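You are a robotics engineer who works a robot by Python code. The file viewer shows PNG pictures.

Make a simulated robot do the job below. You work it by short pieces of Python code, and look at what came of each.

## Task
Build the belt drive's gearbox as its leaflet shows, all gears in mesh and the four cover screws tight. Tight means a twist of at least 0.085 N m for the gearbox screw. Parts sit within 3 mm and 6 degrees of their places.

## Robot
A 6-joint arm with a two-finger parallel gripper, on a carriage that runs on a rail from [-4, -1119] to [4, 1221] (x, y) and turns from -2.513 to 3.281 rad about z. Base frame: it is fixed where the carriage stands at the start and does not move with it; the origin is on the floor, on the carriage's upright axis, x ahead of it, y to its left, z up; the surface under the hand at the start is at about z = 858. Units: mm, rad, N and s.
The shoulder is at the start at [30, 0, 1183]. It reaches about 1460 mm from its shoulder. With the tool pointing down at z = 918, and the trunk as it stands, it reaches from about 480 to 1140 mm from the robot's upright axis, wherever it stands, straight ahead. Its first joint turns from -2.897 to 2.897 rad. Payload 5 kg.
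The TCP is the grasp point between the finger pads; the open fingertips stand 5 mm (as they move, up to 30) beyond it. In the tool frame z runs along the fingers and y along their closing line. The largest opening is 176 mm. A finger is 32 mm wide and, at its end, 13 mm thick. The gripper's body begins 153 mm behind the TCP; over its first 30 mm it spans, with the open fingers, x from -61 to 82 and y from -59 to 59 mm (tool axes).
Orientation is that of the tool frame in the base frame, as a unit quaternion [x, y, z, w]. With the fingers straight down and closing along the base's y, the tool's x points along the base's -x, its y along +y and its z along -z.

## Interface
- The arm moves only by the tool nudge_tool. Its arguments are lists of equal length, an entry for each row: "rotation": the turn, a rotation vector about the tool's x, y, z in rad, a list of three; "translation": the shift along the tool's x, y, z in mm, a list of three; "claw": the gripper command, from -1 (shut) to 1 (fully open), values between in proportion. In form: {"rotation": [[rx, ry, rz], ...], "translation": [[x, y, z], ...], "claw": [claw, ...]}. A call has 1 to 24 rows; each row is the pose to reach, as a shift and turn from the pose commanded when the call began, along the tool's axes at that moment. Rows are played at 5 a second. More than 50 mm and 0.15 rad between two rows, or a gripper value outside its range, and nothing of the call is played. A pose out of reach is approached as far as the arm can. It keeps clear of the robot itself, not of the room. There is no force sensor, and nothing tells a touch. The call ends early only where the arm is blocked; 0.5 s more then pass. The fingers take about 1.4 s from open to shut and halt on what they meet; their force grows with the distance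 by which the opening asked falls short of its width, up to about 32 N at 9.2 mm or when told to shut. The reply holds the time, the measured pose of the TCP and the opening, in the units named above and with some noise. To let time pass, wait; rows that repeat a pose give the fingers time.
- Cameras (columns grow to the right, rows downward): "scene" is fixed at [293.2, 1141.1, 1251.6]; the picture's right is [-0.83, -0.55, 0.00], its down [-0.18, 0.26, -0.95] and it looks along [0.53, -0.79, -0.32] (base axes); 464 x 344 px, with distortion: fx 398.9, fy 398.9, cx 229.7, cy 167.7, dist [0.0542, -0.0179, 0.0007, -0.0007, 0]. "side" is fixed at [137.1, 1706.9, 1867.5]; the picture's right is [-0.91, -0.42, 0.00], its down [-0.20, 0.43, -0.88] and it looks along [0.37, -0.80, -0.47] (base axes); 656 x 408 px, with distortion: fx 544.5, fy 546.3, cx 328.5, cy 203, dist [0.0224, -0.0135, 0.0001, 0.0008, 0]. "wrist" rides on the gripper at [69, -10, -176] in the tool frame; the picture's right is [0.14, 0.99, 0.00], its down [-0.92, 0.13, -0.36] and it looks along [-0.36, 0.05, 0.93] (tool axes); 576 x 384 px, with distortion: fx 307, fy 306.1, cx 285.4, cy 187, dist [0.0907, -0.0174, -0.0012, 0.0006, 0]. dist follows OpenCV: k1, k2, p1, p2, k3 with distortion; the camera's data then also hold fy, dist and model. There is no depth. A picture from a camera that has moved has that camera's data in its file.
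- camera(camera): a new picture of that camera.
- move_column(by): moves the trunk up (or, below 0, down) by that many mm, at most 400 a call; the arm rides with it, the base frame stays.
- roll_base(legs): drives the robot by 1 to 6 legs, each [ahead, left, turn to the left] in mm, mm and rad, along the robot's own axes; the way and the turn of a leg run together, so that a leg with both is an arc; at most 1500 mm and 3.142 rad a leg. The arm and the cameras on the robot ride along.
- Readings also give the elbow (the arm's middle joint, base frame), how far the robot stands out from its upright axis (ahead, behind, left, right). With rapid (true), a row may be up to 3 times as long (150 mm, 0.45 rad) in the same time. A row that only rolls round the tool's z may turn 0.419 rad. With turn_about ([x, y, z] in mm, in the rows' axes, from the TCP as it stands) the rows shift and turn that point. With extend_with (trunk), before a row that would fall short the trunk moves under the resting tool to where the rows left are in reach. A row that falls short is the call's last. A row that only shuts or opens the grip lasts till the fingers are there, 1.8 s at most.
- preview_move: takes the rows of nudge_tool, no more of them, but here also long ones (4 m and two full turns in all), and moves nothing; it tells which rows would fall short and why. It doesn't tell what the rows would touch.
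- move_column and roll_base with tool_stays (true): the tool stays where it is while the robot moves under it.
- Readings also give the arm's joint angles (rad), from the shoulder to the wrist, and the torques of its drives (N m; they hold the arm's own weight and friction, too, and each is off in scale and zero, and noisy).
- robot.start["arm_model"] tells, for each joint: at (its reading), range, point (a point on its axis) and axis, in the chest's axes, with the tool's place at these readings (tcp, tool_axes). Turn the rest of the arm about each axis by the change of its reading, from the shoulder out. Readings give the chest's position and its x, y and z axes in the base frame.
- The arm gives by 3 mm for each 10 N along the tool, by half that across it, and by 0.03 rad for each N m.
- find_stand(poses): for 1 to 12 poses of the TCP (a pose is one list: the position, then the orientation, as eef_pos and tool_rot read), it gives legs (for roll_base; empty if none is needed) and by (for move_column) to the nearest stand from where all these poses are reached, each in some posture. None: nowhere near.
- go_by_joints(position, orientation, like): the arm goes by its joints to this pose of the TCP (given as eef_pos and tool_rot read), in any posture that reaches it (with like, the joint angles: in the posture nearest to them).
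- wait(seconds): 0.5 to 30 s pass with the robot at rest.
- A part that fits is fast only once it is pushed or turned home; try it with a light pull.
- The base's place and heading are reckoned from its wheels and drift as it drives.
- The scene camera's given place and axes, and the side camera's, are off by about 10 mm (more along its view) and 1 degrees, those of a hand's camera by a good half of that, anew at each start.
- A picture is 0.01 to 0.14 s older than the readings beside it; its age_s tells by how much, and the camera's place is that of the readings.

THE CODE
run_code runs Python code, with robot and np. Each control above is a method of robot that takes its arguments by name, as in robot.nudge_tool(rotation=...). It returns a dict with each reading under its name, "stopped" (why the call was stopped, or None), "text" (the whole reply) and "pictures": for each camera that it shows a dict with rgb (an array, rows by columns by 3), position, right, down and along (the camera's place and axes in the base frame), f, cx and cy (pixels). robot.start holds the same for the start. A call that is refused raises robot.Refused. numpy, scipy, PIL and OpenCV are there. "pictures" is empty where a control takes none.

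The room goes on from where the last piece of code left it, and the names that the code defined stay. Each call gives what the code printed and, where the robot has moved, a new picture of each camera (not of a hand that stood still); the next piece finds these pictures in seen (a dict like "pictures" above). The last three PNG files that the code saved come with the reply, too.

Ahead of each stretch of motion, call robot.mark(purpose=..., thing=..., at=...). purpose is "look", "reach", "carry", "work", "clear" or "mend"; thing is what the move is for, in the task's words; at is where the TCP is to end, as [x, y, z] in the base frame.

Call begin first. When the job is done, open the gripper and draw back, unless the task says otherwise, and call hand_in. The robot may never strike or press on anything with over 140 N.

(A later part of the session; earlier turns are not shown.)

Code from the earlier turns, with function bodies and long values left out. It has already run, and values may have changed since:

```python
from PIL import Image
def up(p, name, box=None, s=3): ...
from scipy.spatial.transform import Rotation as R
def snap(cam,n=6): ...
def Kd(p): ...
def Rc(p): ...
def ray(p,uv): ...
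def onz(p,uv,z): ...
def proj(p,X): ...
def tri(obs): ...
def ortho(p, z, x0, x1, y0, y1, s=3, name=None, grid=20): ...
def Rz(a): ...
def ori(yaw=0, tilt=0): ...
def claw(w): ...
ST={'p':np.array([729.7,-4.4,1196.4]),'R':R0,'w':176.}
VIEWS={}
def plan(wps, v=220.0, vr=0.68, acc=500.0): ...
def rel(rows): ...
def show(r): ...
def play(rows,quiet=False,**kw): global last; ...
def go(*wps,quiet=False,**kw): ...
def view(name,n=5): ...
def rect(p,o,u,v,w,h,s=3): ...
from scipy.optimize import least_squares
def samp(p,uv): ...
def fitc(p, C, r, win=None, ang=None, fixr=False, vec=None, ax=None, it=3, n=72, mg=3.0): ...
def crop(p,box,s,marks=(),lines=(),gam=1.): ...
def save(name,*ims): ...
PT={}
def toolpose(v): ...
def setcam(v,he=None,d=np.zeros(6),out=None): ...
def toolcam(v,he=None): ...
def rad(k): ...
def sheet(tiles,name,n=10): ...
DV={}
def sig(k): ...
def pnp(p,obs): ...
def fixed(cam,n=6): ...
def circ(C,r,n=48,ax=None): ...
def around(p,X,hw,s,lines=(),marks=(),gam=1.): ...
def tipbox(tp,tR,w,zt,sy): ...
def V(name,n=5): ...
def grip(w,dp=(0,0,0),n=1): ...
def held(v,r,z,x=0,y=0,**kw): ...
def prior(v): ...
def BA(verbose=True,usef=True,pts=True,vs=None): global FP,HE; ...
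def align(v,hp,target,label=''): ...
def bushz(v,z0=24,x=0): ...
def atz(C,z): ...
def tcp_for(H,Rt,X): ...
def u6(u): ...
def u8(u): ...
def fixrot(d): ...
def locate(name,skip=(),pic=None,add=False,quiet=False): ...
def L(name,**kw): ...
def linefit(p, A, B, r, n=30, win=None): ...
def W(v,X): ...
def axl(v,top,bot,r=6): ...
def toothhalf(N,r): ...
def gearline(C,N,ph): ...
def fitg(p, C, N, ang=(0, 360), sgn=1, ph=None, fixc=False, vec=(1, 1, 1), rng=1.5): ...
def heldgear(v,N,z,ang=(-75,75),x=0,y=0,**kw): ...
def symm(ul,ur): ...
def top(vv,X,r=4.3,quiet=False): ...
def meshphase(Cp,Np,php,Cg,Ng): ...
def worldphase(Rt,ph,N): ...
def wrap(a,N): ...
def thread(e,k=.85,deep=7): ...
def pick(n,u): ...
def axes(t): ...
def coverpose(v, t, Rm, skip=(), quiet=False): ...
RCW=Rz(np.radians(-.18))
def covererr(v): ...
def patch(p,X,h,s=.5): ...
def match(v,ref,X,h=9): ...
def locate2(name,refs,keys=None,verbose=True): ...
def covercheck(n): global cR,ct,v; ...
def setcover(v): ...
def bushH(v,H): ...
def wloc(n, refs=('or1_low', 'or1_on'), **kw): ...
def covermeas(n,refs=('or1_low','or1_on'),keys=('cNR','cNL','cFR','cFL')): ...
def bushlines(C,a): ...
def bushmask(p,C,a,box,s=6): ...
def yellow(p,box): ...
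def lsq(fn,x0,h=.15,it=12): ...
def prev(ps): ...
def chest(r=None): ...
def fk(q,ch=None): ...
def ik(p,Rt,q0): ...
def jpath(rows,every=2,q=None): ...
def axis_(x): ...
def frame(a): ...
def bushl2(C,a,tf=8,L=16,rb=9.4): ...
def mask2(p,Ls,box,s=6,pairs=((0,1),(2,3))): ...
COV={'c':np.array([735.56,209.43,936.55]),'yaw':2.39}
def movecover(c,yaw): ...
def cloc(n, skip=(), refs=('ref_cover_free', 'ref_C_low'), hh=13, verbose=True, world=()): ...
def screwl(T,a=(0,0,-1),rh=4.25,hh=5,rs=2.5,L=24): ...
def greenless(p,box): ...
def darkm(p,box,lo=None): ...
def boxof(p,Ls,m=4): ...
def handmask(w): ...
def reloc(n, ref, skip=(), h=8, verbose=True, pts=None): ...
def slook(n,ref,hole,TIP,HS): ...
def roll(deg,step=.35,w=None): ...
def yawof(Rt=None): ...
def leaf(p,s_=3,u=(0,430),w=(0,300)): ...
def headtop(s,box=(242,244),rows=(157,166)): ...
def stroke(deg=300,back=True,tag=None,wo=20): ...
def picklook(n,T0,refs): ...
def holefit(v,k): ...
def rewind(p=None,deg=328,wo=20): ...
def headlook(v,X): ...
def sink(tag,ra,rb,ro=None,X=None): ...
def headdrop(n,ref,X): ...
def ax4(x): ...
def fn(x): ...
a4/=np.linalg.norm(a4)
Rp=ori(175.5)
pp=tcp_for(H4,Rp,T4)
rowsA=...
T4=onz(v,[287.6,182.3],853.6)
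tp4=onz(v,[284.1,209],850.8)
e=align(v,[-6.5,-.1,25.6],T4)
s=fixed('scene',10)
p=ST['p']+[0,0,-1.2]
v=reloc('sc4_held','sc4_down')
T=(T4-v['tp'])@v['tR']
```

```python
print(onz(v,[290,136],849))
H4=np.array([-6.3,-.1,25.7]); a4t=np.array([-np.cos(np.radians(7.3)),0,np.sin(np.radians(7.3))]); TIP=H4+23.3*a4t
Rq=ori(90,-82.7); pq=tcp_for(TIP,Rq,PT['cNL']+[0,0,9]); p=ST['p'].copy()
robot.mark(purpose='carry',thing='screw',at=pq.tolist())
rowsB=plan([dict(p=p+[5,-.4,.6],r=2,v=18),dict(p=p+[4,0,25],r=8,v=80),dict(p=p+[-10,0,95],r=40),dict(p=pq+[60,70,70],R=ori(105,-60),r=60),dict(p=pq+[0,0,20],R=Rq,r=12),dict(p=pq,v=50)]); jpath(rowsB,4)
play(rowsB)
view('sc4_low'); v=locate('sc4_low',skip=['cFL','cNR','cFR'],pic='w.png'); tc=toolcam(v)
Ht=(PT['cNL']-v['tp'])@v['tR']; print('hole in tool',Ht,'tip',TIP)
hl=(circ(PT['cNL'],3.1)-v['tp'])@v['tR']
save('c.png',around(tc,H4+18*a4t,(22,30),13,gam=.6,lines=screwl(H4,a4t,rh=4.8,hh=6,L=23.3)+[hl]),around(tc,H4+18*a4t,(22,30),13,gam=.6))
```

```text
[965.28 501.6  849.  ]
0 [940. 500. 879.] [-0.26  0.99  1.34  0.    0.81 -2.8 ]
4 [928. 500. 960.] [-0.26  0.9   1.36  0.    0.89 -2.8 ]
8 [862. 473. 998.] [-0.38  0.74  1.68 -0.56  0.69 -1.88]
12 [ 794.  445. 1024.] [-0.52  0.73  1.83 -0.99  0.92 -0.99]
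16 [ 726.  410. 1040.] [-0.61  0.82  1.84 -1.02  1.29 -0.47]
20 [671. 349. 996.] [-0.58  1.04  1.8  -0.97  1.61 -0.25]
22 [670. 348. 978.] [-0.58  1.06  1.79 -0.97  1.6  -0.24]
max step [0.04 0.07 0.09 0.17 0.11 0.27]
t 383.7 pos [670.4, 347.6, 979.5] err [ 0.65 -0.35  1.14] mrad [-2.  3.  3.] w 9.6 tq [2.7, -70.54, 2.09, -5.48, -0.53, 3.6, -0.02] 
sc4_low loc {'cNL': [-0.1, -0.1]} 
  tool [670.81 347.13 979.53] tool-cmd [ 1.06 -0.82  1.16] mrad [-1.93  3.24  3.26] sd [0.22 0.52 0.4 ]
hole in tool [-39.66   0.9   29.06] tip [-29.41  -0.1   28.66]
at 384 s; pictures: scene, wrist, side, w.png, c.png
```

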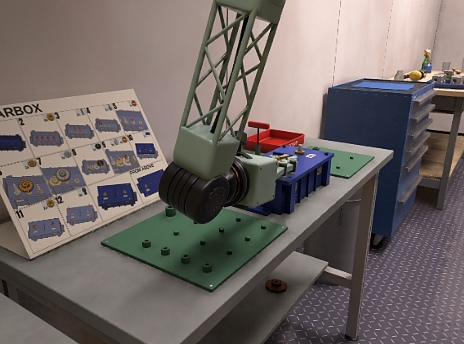

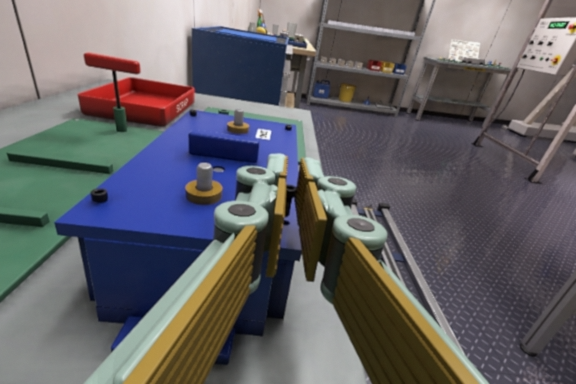

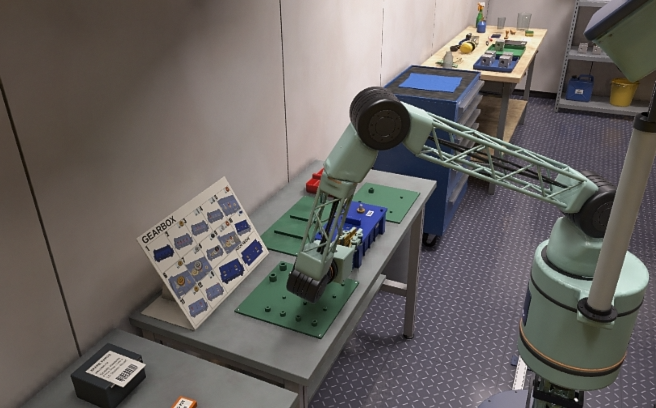

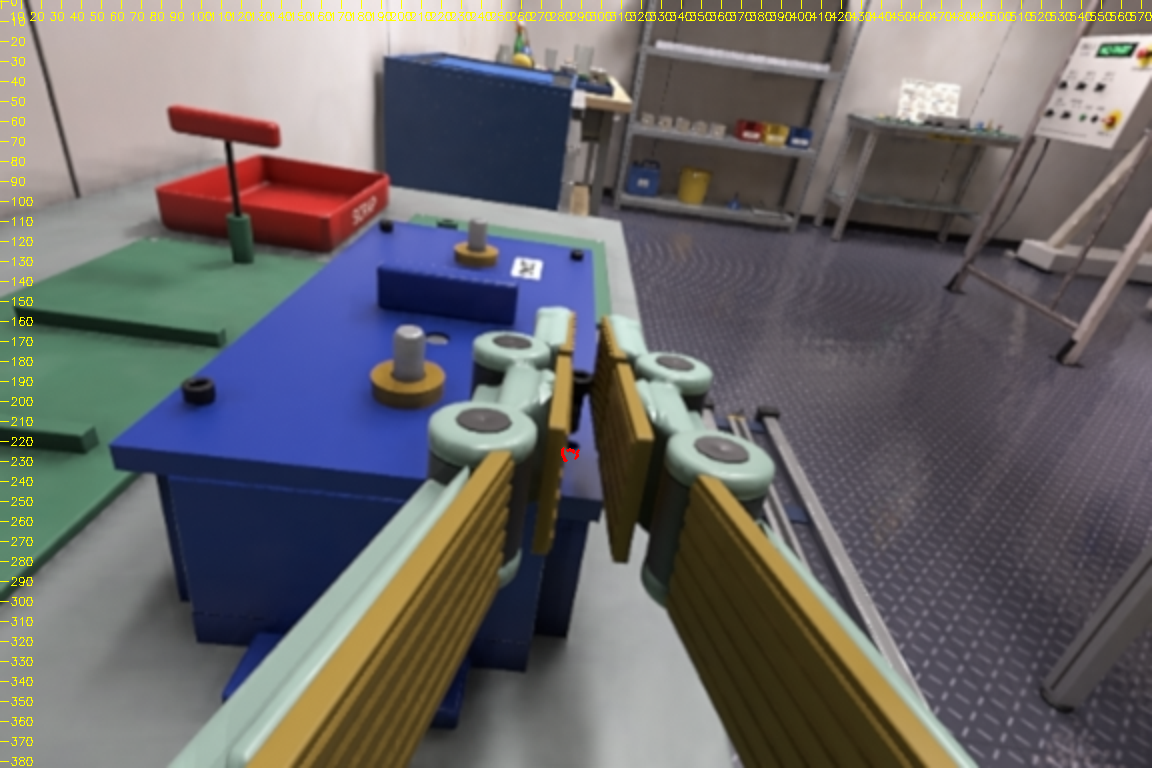

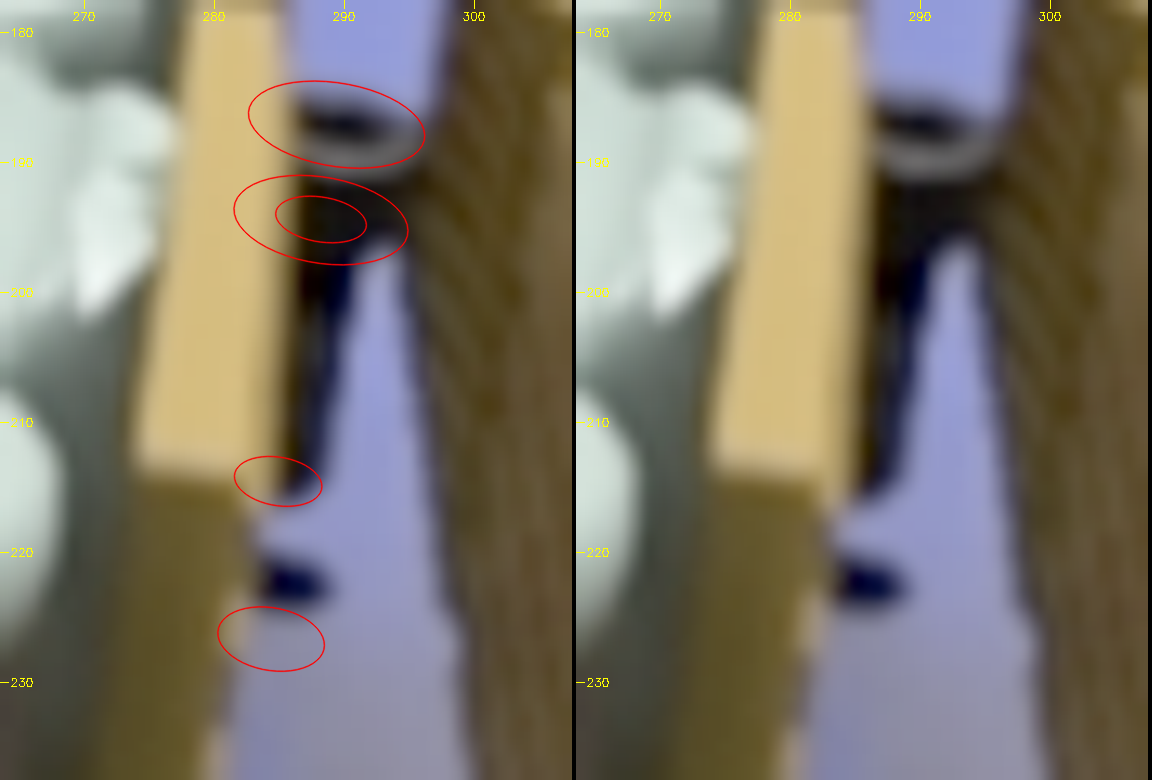

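```python
o1=ortho(VIEWS['F_low'],936.55,645,825,270,370,s=6,grid=10); o2=ortho(VIEWS['sc1_o2'],936.55,645,825,270,370,s=6,grid=10); save('o.png',o1,o2)
v=VIEWS['sc4_low']
feat=[circ([735.9,299.8,944.5],14),circ([735.9,299.8,963.2],5),circ([736.5,127.4,944.5],14),circ([736.5,127.4,963.2],5),circ([802.2,323.8,943.2],4.7),circ([670.1,94,942.8],4.7),circ([801,94,943],4.7),np.array([[658,353.5,936.55],[814,353.5,936.55],[814,64,936.55],[658,64,936.55],[658,353.5,936.55]])]
Image.fromarray(crop(v,(40,90,320,280),5,lines=[(proj(v,l),(255,0,0)) for l in feat],gam=.75)).save('c.png')
```

```text
at 384 s; pictures: o.png, c.png
```

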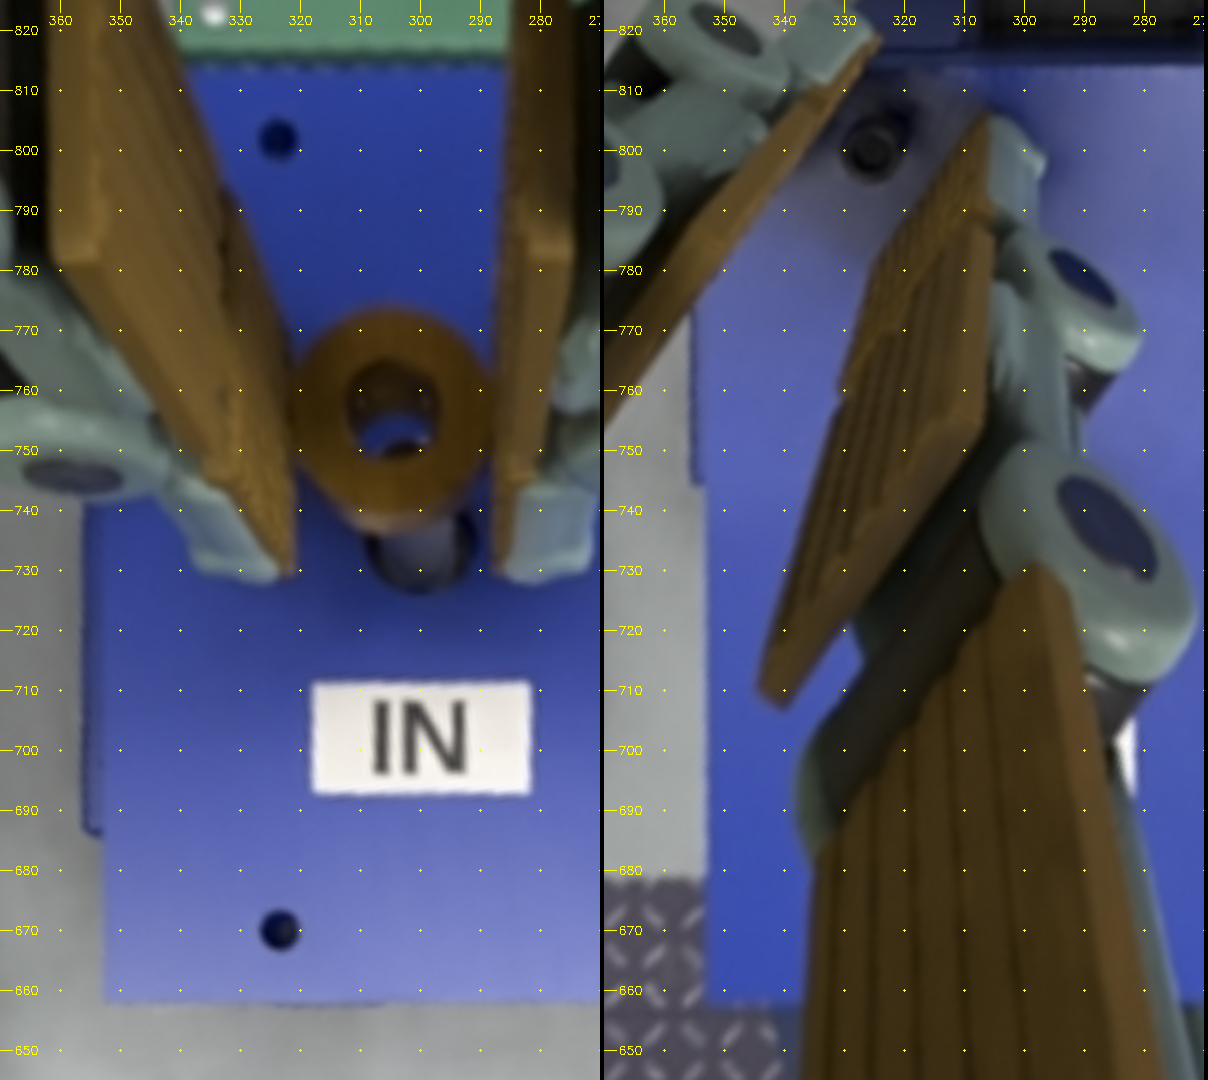

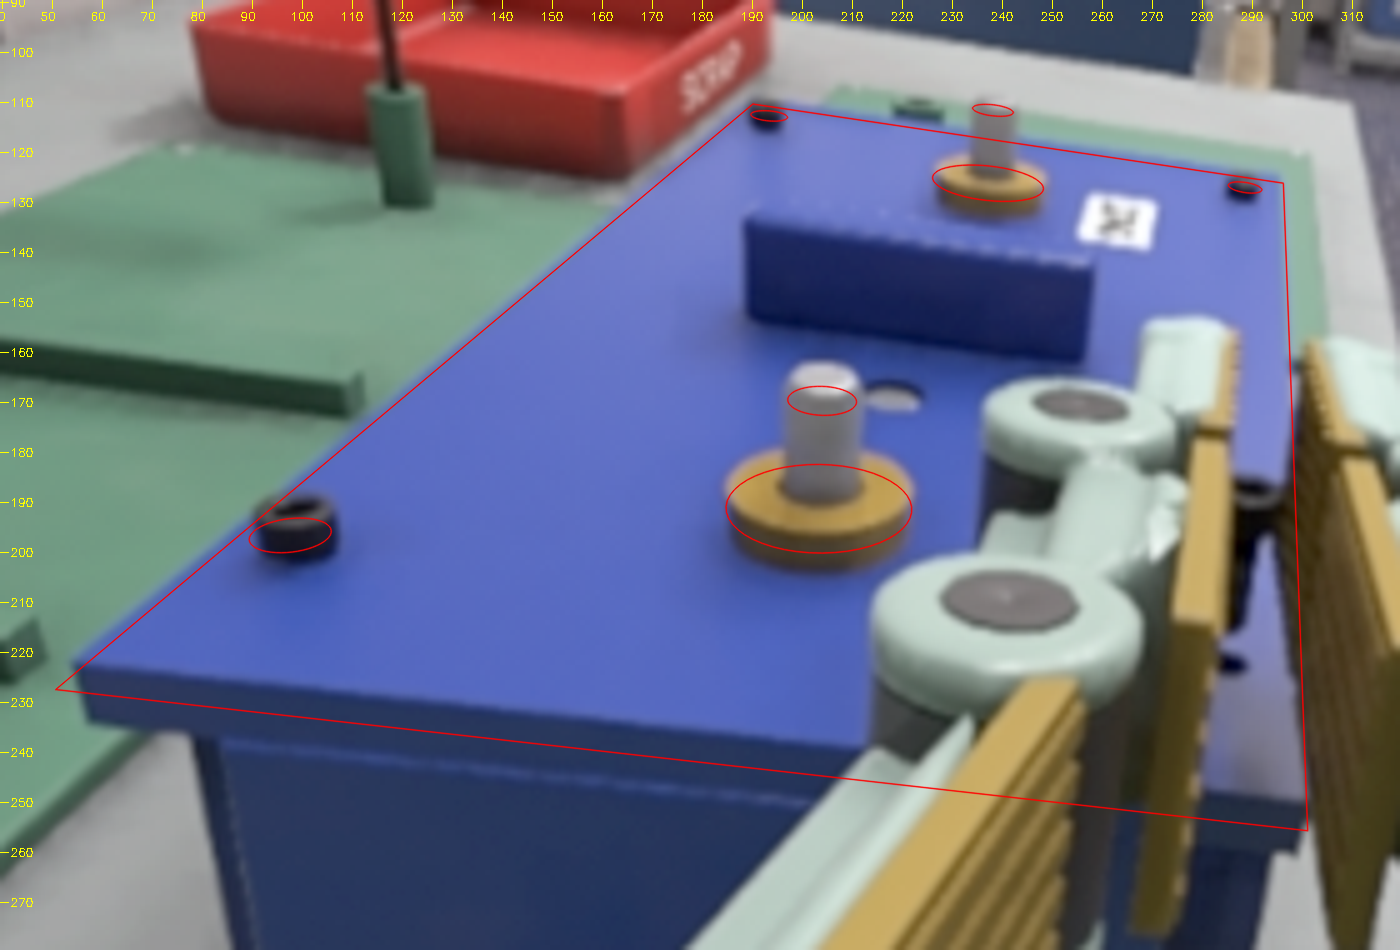

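```python
Qc=Rz(COV['yaw']/1000)*RCW
def cw(x,y,z=0): return COV['c']+Qc.apply([x,y,0])+[0,0,z]
def seg(A,B,t0,t1,n): t=np.linspace(t0,t1,n)[:,None]; return A+(B-A)*t,np.tile((B-A)/np.linalg.norm(B-A),(n,1))
def arc(C,r,a0,a1,n): a=np.radians(np.linspace(a0,a1,n)); return np.array(C)+r*np.stack([np.cos(a),np.sin(a),0*a],1),np.stack([-np.sin(a),np.cos(a),0*a],1)
def edgefit(n,parts,pts,win=(2.5,1.5,1.2),pic=None,box=(40,90,320,280)):
    v=VIEWS[n]; m,sd=prior(v); sd=np.array([3,3,3,4,4,4.]); b={a:v[a] for a in('f','fy','cx','cy','dist')}
    Xp=np.array([p[0] for p in pts],float); up_=np.array([p[1] for p in pts],float)
    d=least_squares(lambda x:np.r_[((proj(setcam(v,None,x,b),Xp)-up_)/.5).ravel(),(x-m)/sd],m).x
    X=np.vstack([p[0] for p in parts]); Tn=np.vstack([p[1] for p in parts]); lab=np.concatenate([[i]*len(p[0]) for i,p in enumerate(parts)])
    for w in win:
        setcam(v,None,d); u=proj(v,X); t=proj(v,X+.2*Tn)-u; t/=np.linalg.norm(t,axis=1)[:,None]; nr=np.stack([-t[:,1],t[:,0]],1)
        s=np.linspace(-w,w,31); I=samp(v,u[:,None,:]+s[None,:,None]*nr[:,None,:]); g=np.linalg.norm(np.gradient(I,s,axis=1),axis=2); j=np.argmax(g,1); ok=(j>0)&(j<30)&(g.max(1)>4); ob=u+s[j][:,None]*nr
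        def fn(x):
            z=((proj(setcam(v,None,x,b),X)-ob)*nr).sum(1)[ok]/.4; return np.r_[np.sign(z)*np.sqrt(np.log1p(z*z)),(x-m)/sd]
        r=least_squares(fn,d); d=r.x
    DV[n]=d; setcam(v,None,d); res=((proj(v,X)-ob)*nr).sum(1)
    print(n,'res',[(round(float(np.median(res[ok&(lab==i)])),2) if (ok&(lab==i)).any() else None) for i in range(len(parts))],'\n tool',v['tp'],'tool-cmd',v['tp']-v['cmd']['p'],'mrad',(R.from_matrix(v['tR'])*v['cmd']['R'].inv()).as_rotvec()*1000,'sd',np.sqrt(np.diag(np.linalg.inv(r.jac.T@r.jac))))
    if pic: Image.fromarray(crop(v,box,5,marks=[(ob[ok],(0,255,0))],lines=[(proj(v,p[0]),(255,0,0)) for p in parts],gam=.75)).save(pic)
    return v
cFLc,cNLc,cFRc,cNRc=cw(78,144.7),cw(-78,144.7),cw(78,-144.7),cw(-78,-144.7)
parts=[seg(cFLc,cNLc,.03,.58,25),seg(cFLc,cNLc,.93,.98,5),seg(cFLc,cFRc,.02,.08,6),seg(cFLc,cFRc,.2,.95,25),seg(cFRc,cNRc,.15,.4,8),seg(cFRc,cNRc,.65,.85,8),seg(cNLc,cNRc,.01,.04,4),seg(cNLc,cNRc,.45,.95,15),
       arc(PT['cIN']+[0,0,8],14,-35,215,25),arc(PT['cOUT']+[0,0,8],14,-20,200,14),seg(cFLc-[0,0,10],cNLc-[0,0,10],.02,.1,5),arc(PT['cNL'],3.1,90,290,10)]
pts=[(cFLc,[54,221.8]),(PT['cNL'],[285.2,222.3]),(PT['cIN']+[0,0,8],[203.6,187.3]),(PT['cOUT']+[0,0,8],[237.7,124.3]),(cNRc,[296.2,124.8]),(cFRc,[189.8,109.2])]
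v=edgefit('sc4_low',parts,pts,pic='c.png')
print('hole seen at',onz(v,[285.2,222.3],936.55),PT['cNL']); e=align(v,TIP,PT['cNL']); print(v['tR']@a4t)
```

```text
sc4_low res [-0.01, 0.08, -0.15, 0.04, 0.03, -0.05, 0.16, -0.09, -0.16, -0.09, 0.22, -0.17] 
 tool [670.12 350.39 977.73] tool-cmd [ 0.38  2.44 -0.63] mrad [-3.54  1.93  4.37] sd [0.13 0.19 0.19 0.64 0.96 0.7 ]
hole seen at [668.92 323.22 936.55] [669.85 323.26 936.55]
 part at [670.27 325.59 945.01] to go [-0.42 -2.33 -8.46]
[-0. -0. -1.]
at 384 s; pictures: c.png
```

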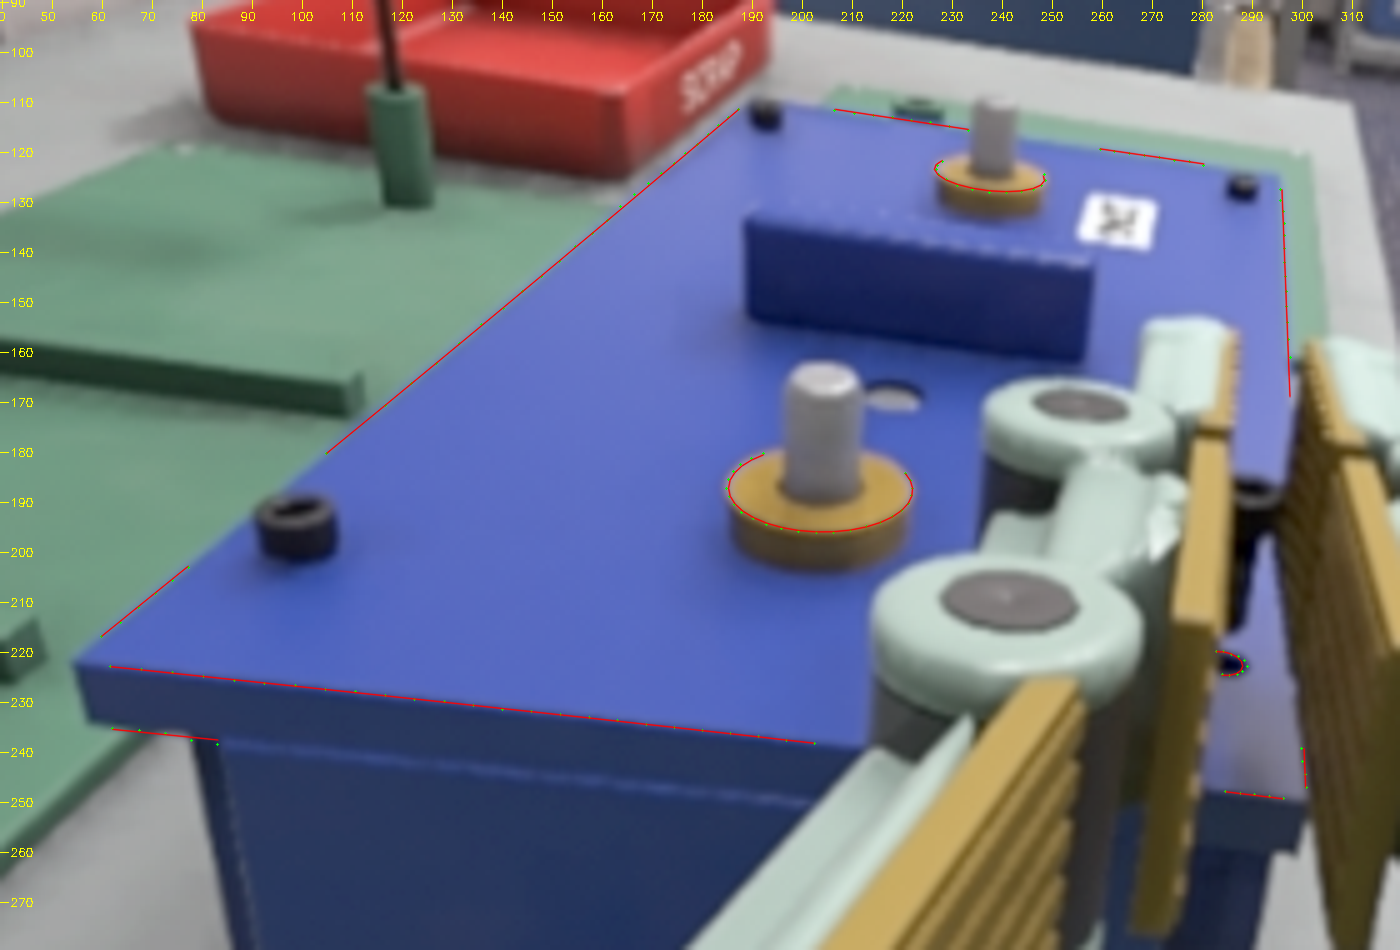

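```python
hole=np.array([669.6,323.25,936.55]); e=align(v,TIP,hole)
go(dict(p=ST['p']+[.8*e[0],.85*e[1],e[2]+5],v=15,r=0),dict(p=ST['p']+[.8*e[0],.85*e[1],e[2]+1.8],v=12))
def side(n,prev_):
    view(n); q=VIEWS[n]; vp=VIEWS[prev_]
    # first guess: the previous pose moved by the change of the command
    t,Rt=toolpose(q); tp=vp['tp']+(q['cmd']['p']-vp['cmd']['p']); d0=np.r_[tp-t,R.from_matrix(vp['tR']@Rt.T).as_rotvec()*1000]; g=setcam(q,None,d0,{a:q[a] for a in('f','fy','cx','cy','dist')})
    v=edgefit(n,parts[:-1],[(p[0],proj(g,p[0])[0]) for p in pts],win=(3.5,2.5,1.5,1.2)); e=align(v,TIP,hole); tc=toolcam(v); hl=(circ(hole,3.1)-v['tp'])@v['tR']
    save('c.png',around(tc,H4+18*a4t,(22,30),13,gam=.6,lines=screwl(H4,a4t,rh=4.8,hh=6,L=23.3)+[hl]),around(tc,H4+18*a4t,(22,30),13,gam=.6)); return v,e
v,e=side('sc4_near','sc4_low')
```

```text
part at [670.27 325.59 945.01] to go [-0.67 -2.34 -8.46]
t 384.8 pos [669.5, 346.4, 972.2] err [0.29 0.43 0.49] mrad [2. 3. 3.] w 9.6 tq [2.67, -70.23, 2.45, -4.78, -0.43, 3.61, -0.12] 
sc4_near res [-0.0, 0.33, -0.13, 0.08, -0.03, 0.01, 0.59, -0.07, -0.16, -0.15, 0.44] 
 tool [669.05 348.24 971.75] tool-cmd [-0.16  2.28  0.04] mrad [1.57 1.34 7.41] sd [0.15 0.21 0.22 0.68 1.18 0.83]
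 part at [669.29 323.6  938.89] to go [ 0.31 -0.35 -2.34]
at 385 s; pictures: scene, wrist, side, c.png
```

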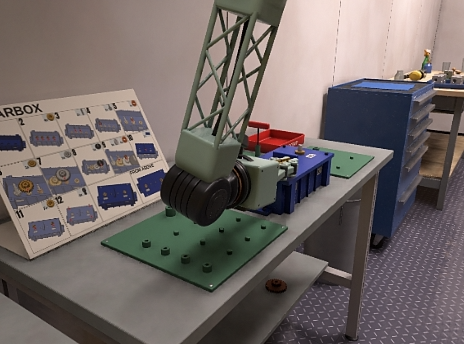

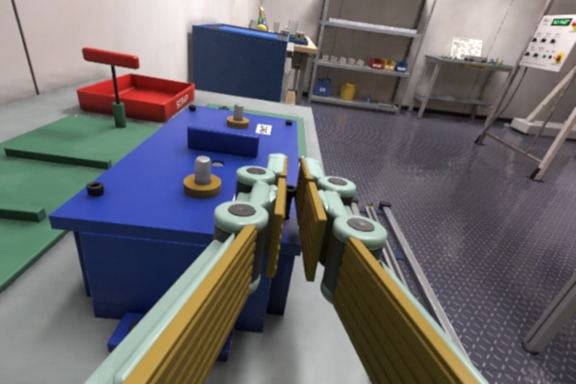

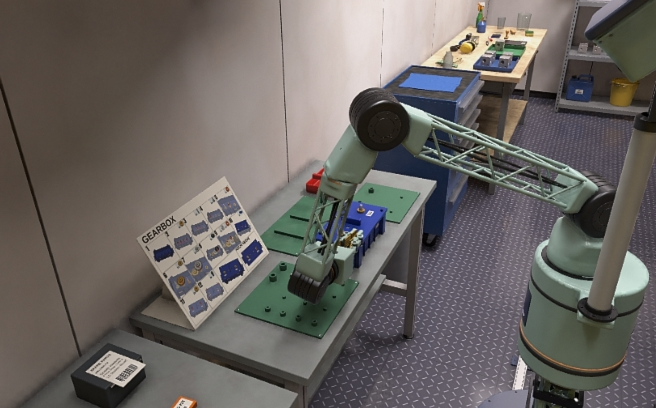

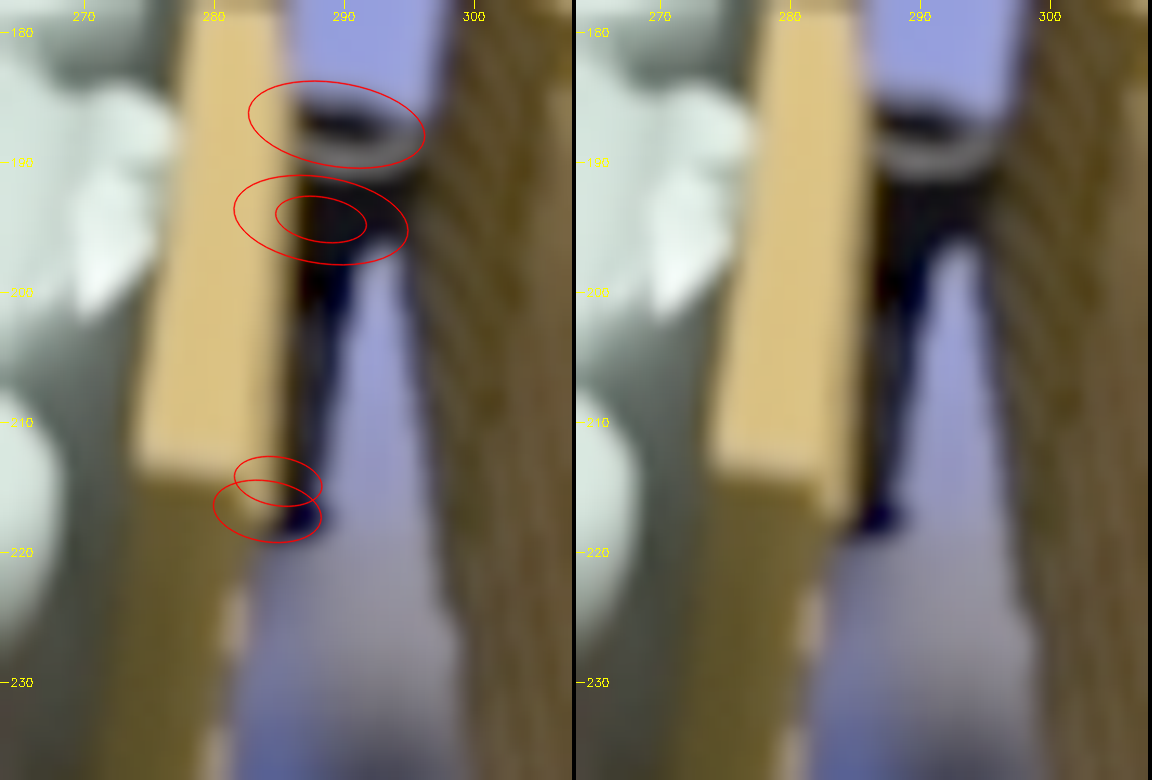

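```python
go(dict(p=ST['p']+[0,-.3,-4.0],v=10))
v,e=side('sc4_in','sc4_near')
```

```text
t 385.7 pos [668.9, 346.0, 969.5] err [-0.31  0.33  1.79] mrad [2. 3. 5.] w 9.6 tq [0.88, -70.81, 2.0, -4.92, -0.59, 3.42, -0.03] 
sc4_in res [-0.01, 0.62, -0.15, 0.25, -0.03, -0.09, 0.56, -0.12, -0.13, -0.12, 0.24] 
 tool [668.42 348.88 968.28] tool-cmd [-0.8   3.22  0.57] mrad [3.24 2.99 5.94] sd [0.16 0.21 0.23 0.71 1.24 0.87]
 part at [668.56 324.3  935.38] to go [ 1.04 -1.05  1.17]
at 386 s; pictures: scene, wrist, side, c.png
```

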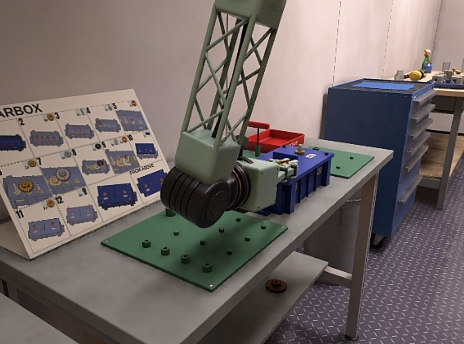

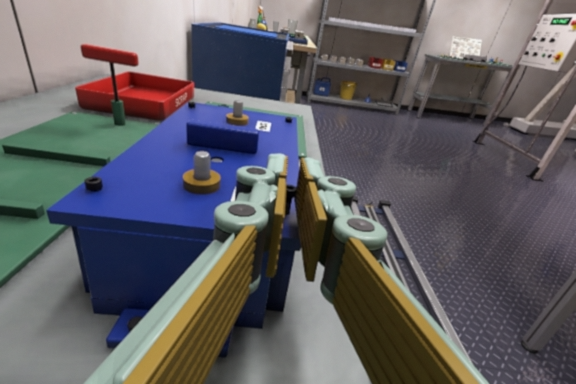

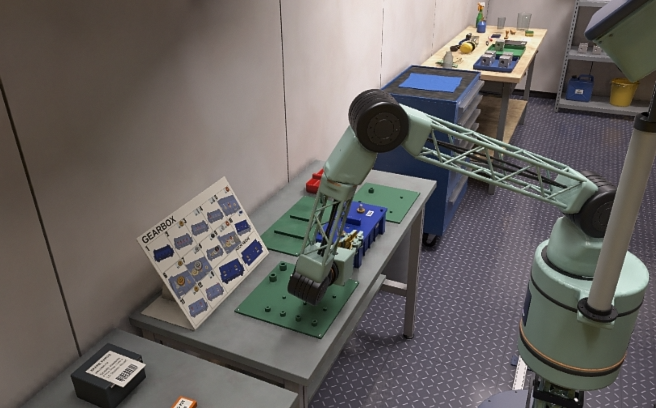

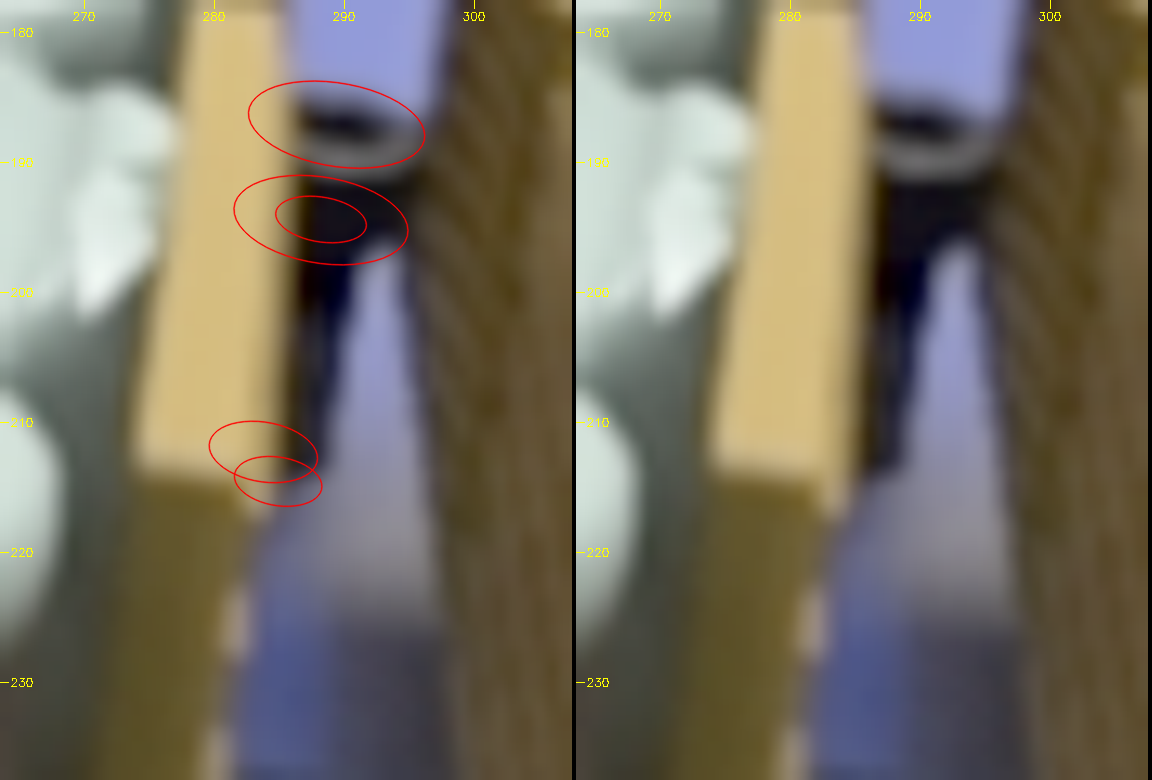

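```python
go(dict(p=ST['p']+[.6,-.7,-2.5],v=10,r=0),dict(p=ST['p']+[.6,-.7,-7.8],v=15))
v,e=side('sc4_in2','sc4_in'); print(W(v,[-16,0,30]),W(v,[-19,0,0]))
```

```text
t 386.7 pos [669.3, 345.7, 961.1] err [-0.51  0.73  1.19] mrad [-3.  2.  2.] w 9.6 tq [0.55, -67.92, 2.29, -5.02, 0.25, 1.45, 0.01] 
sc4_in2 res [-0.0, 0.28, -0.04, 0.1, 0.08, 0.09, 0.33, -0.06, -0.17, -0.28, 0.36] 
 tool [669.58 347.26 960.8 ] tool-cmd [-0.23  2.3   0.9 ] mrad [2.85 2.39 4.52] sd [0.14 0.21 0.2  0.68 1.06 0.79]
 part at [669.71 322.67 927.92] to go [-0.11  0.58  8.63]
[669.66 319.6  941.04] [669.52 349.73 941.97]
at 387 s; pictures: scene, wrist, side, c.png
```

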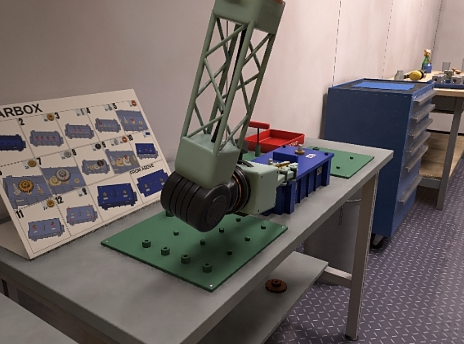

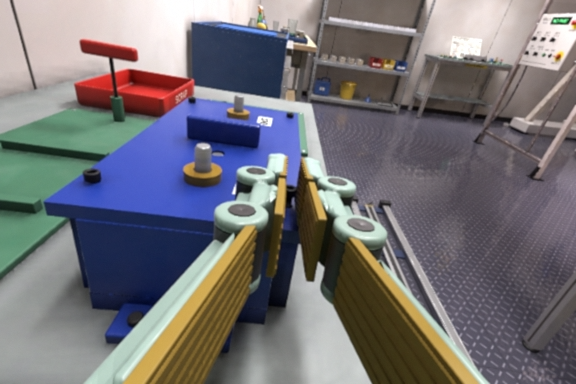

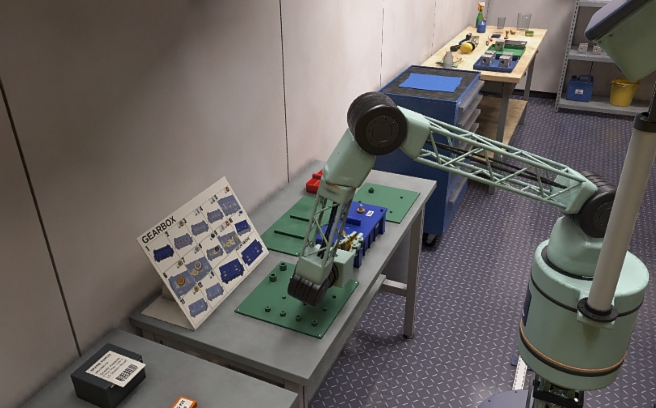

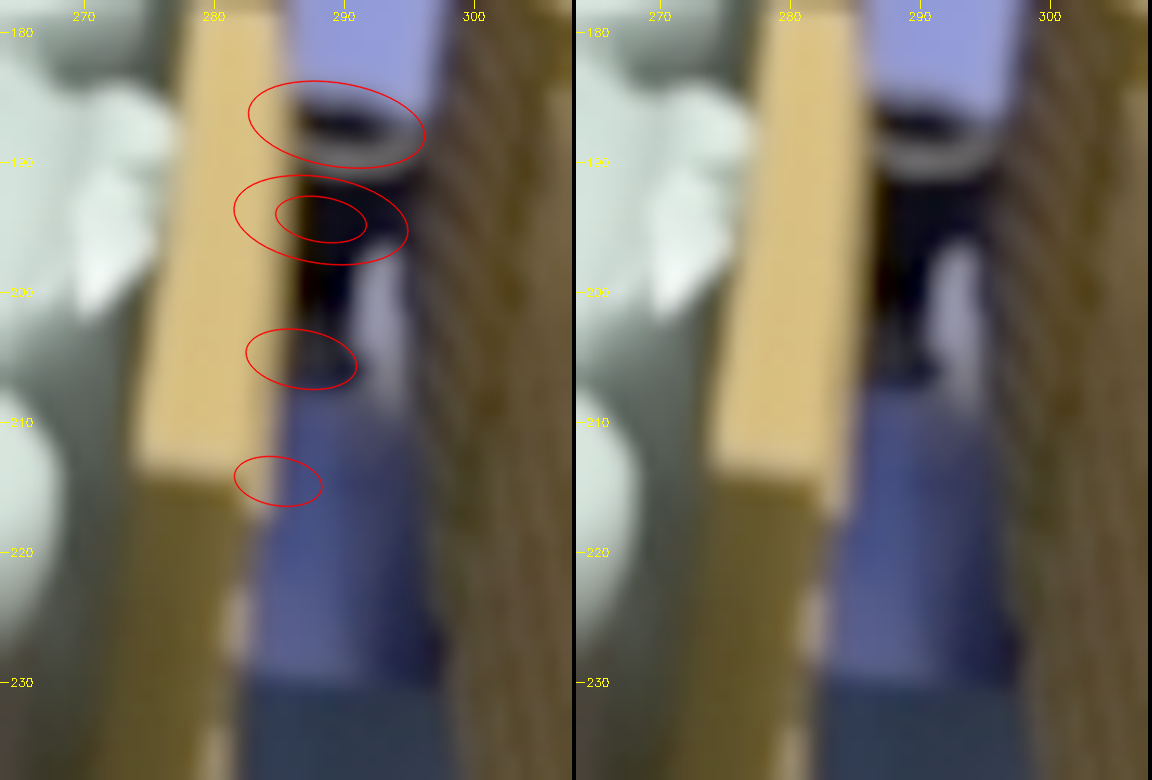

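```python
robot.mark(purpose='clear',thing='screw',at=(ST['p']+[0,0,20]).tolist())
grip(24,dp=(0,0,.8))
view('sc4_free'); q=VIEWS['sc4_free']; vp=VIEWS['sc4_in2']
v=edgefit('sc4_free',parts[:-1],[(p[0],proj(vp,p[0])[0]) for p in pts],win=(3.5,2.5,1.5,1.2))
X=np.array([670.2,323.4,947.2])
save('c.png',around(v,X-[0,0,5],(20,20),16,gam=.6,lines=screwl(X,rh=4.8,hh=6,L=10.6)),around(v,X-[0,0,5],(20,20),16,gam=.6))
X=np.array([802.2,323.8,942.9]); X2=np.array([801.2,93.8,942.9]); X3=np.array([670.1,94,942.9])
save('d.png',*[around(v,x_-[0,0,3],(14,14),16,gam=.6,lines=screwl(x_,rh=4.8,hh=6.3,L=6.3)[:2]) for x_ in (X,X2,X3)])
```

```text
t 387.5 pos [669.1, 345.0, 960.3] err [-0.71  0.03 -0.41] mrad [-3.  2.  2.] w 23.4 tq [2.0, -71.06, 2.26, -3.83, -0.31, 3.37, -0.05] 
sc4_free res [-0.01, -0.0, -0.16, 0.0, 0.08, -0.0, -0.2, -0.07, -0.2, -0.16, 0.47] 
 tool [669.89 347.01 958.57] tool-cmd [ 0.08  2.04 -2.14] mrad [-6.12  1.06  4.3 ] sd [0.13 0.2  0.17 0.6  1.02 0.73]
at 388 s; pictures: scene, wrist, side, c.png, d.png
```

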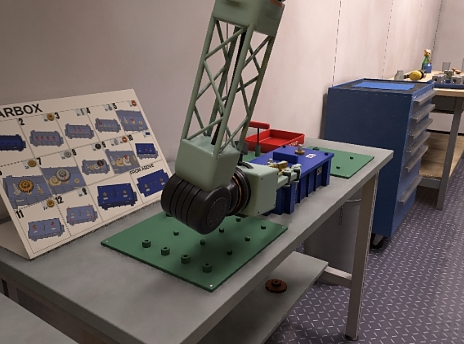

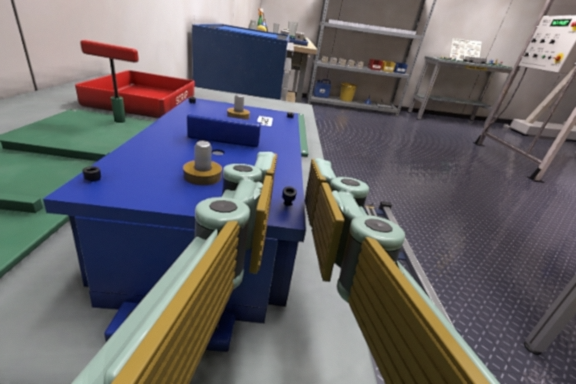

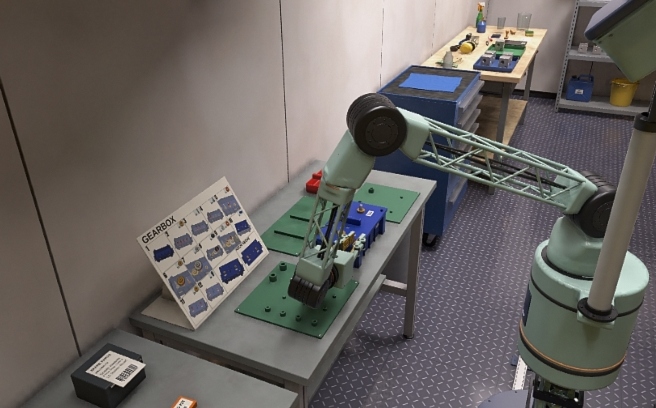

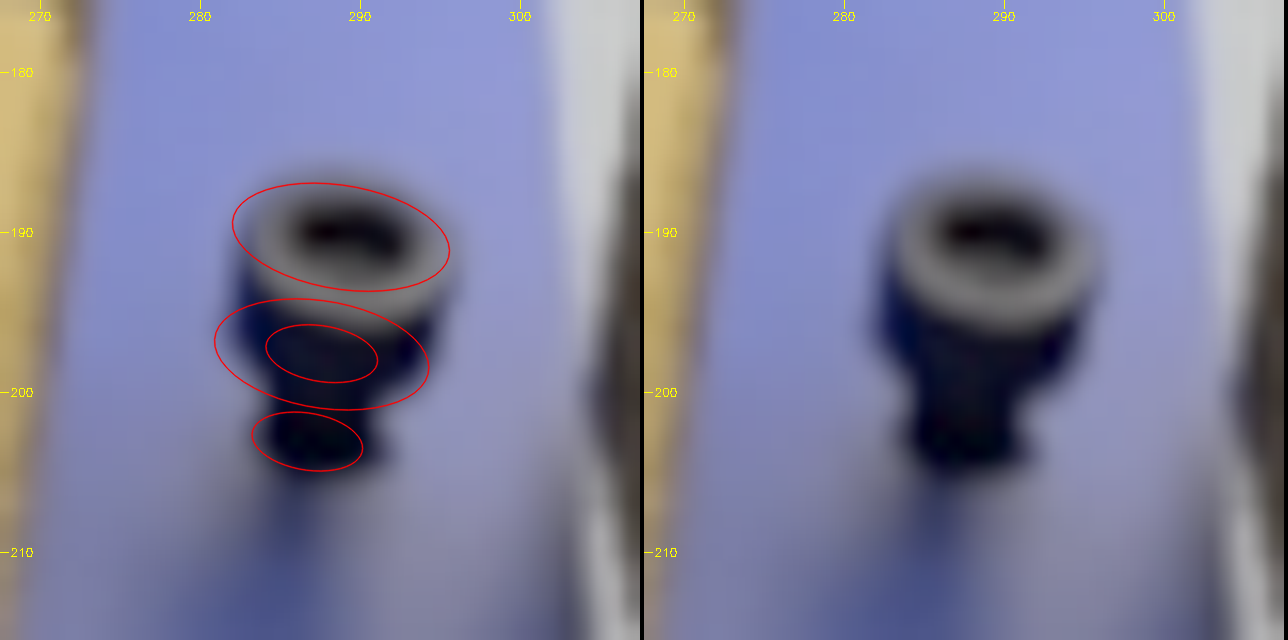

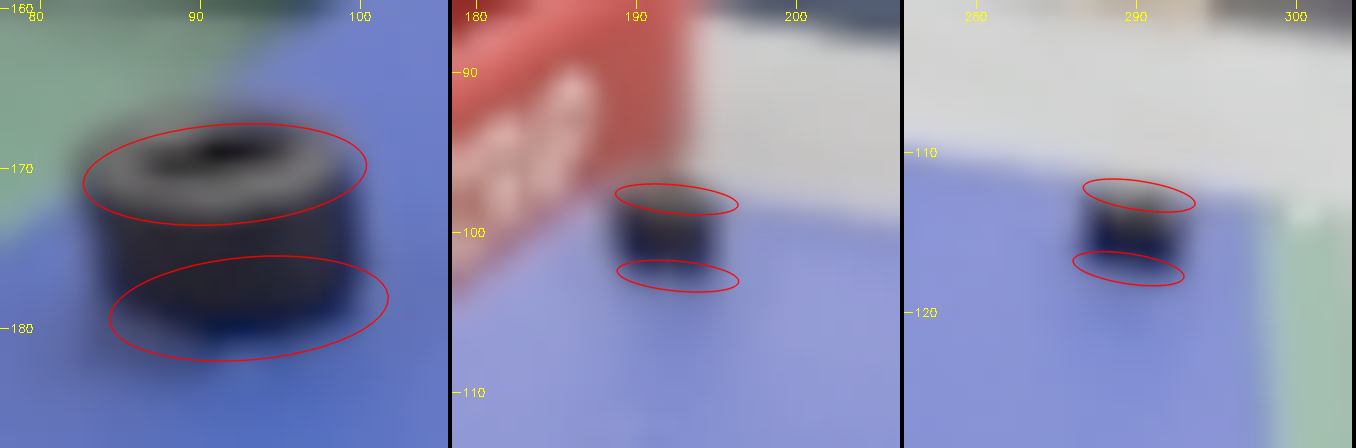

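```python
XL=np.array([670.3,323.6,947.0]); tgt=XL+[-.8,0,24.5]
robot.mark(purpose='reach',thing='screw',at=tgt.tolist())
F=lambda X,Rt:dict(p=tcp_for([0,0,30],Rt,X),R=Rt)
rows=plan([dict(F([670,320,982],ori(92,-78)),r=15,v=120),dict(F([670,323,985],ori(125,-38)),r=40),dict(F([669.5,323.6,968],ori(164,0)),r=12),dict(p=tgt,R=ori(169),w=22,v=60)]); jpath(rows,2)
print(min(min((p+Rt.apply([sx,sy,30]))[2] for sx in(-16,16) for sy in(-25,25)) for p,Rt,w in rows[2:-3]))
play(rows)
v=cloc('sc4_o1',skip=['cNL','cFL','cFR','cNR'],world=['p1','p2']); v=locate2('sc4_o1',['sc1_low','sc2_low','F_low_w','sc1_down'])
save('c.png',headlook(v,XL)); up(v,'w.png',s=2)
```

```text
0 [669. 347. 973.] [-0.58  1.05  1.81 -0.98  1.56 -0.24]
2 [667. 348. 992.] [-0.59  0.93  1.92 -1.03  1.39 -0.29]
4 [665. 344. 998.] [-0.58  0.8   2.07 -1.12  1.15 -0.35]
6 [ 662.  341. 1004.] [-0.53  0.67  2.19 -1.24  0.9  -0.41]
8 [ 660.  337. 1008.] [-0.44  0.56  2.28 -1.34  0.65 -0.53]
10 [ 663.  333. 1005.] [-0.33  0.51  2.27 -1.19  0.45 -0.96]
12 [ 665.  329. 1002.] [-0.23  0.5   2.22 -0.7   0.35 -1.72]
14 [668. 325. 999.] [-0.13  0.52  2.13 -0.14  0.44 -2.52]
16 [669. 324. 991.] [-0.1   0.55  2.09 -0.    0.5  -2.77]
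18 [670. 324. 972.] [-0.1   0.57  2.1   0.    0.46 -2.84]
18 [670. 324. 972.] [-0.1   0.57  2.1   0.    0.46 -2.84]
max step [0.05 0.07 0.07 0.32 0.13 0.44]
966.2227953145612
t 392.2 pos [669.0, 321.7, 971.2] err [-0.5 -1.9 -0.3] mrad [-1. -6. -0.] w 22.9 tq [1.88, -54.01, 2.49, -10.36, 0.47, 0.01, 0.0] 
sc4_o1 {'li1': [-0.0, -0.0], 'li2': [0.0, 0.1], 'p1': [-0.1, -0.1]} 
  tool [670.59 322.68 971.4 ] tool-cmd [ 1.09 -0.92 -0.1 ] mrad [ 1.32 -5.23 -3.29] sd [0.1  0.09 0.34 1.09 1.11 0.85]
sc4_o1 {'q1': (2, [0.1, 0.1])} 
  tool [670.02 322.83 970.97] tool-cmd [ 0.52 -0.77 -0.53] mrad [ 0.92 -5.06 -3.01] sd [0.3  0.29 0.55 1.16 1.17 1.17]
head in tool [ 0.01 -0.77 23.97]
at 392 s; pictures: scene, wrist, side, c.png, w.png
```

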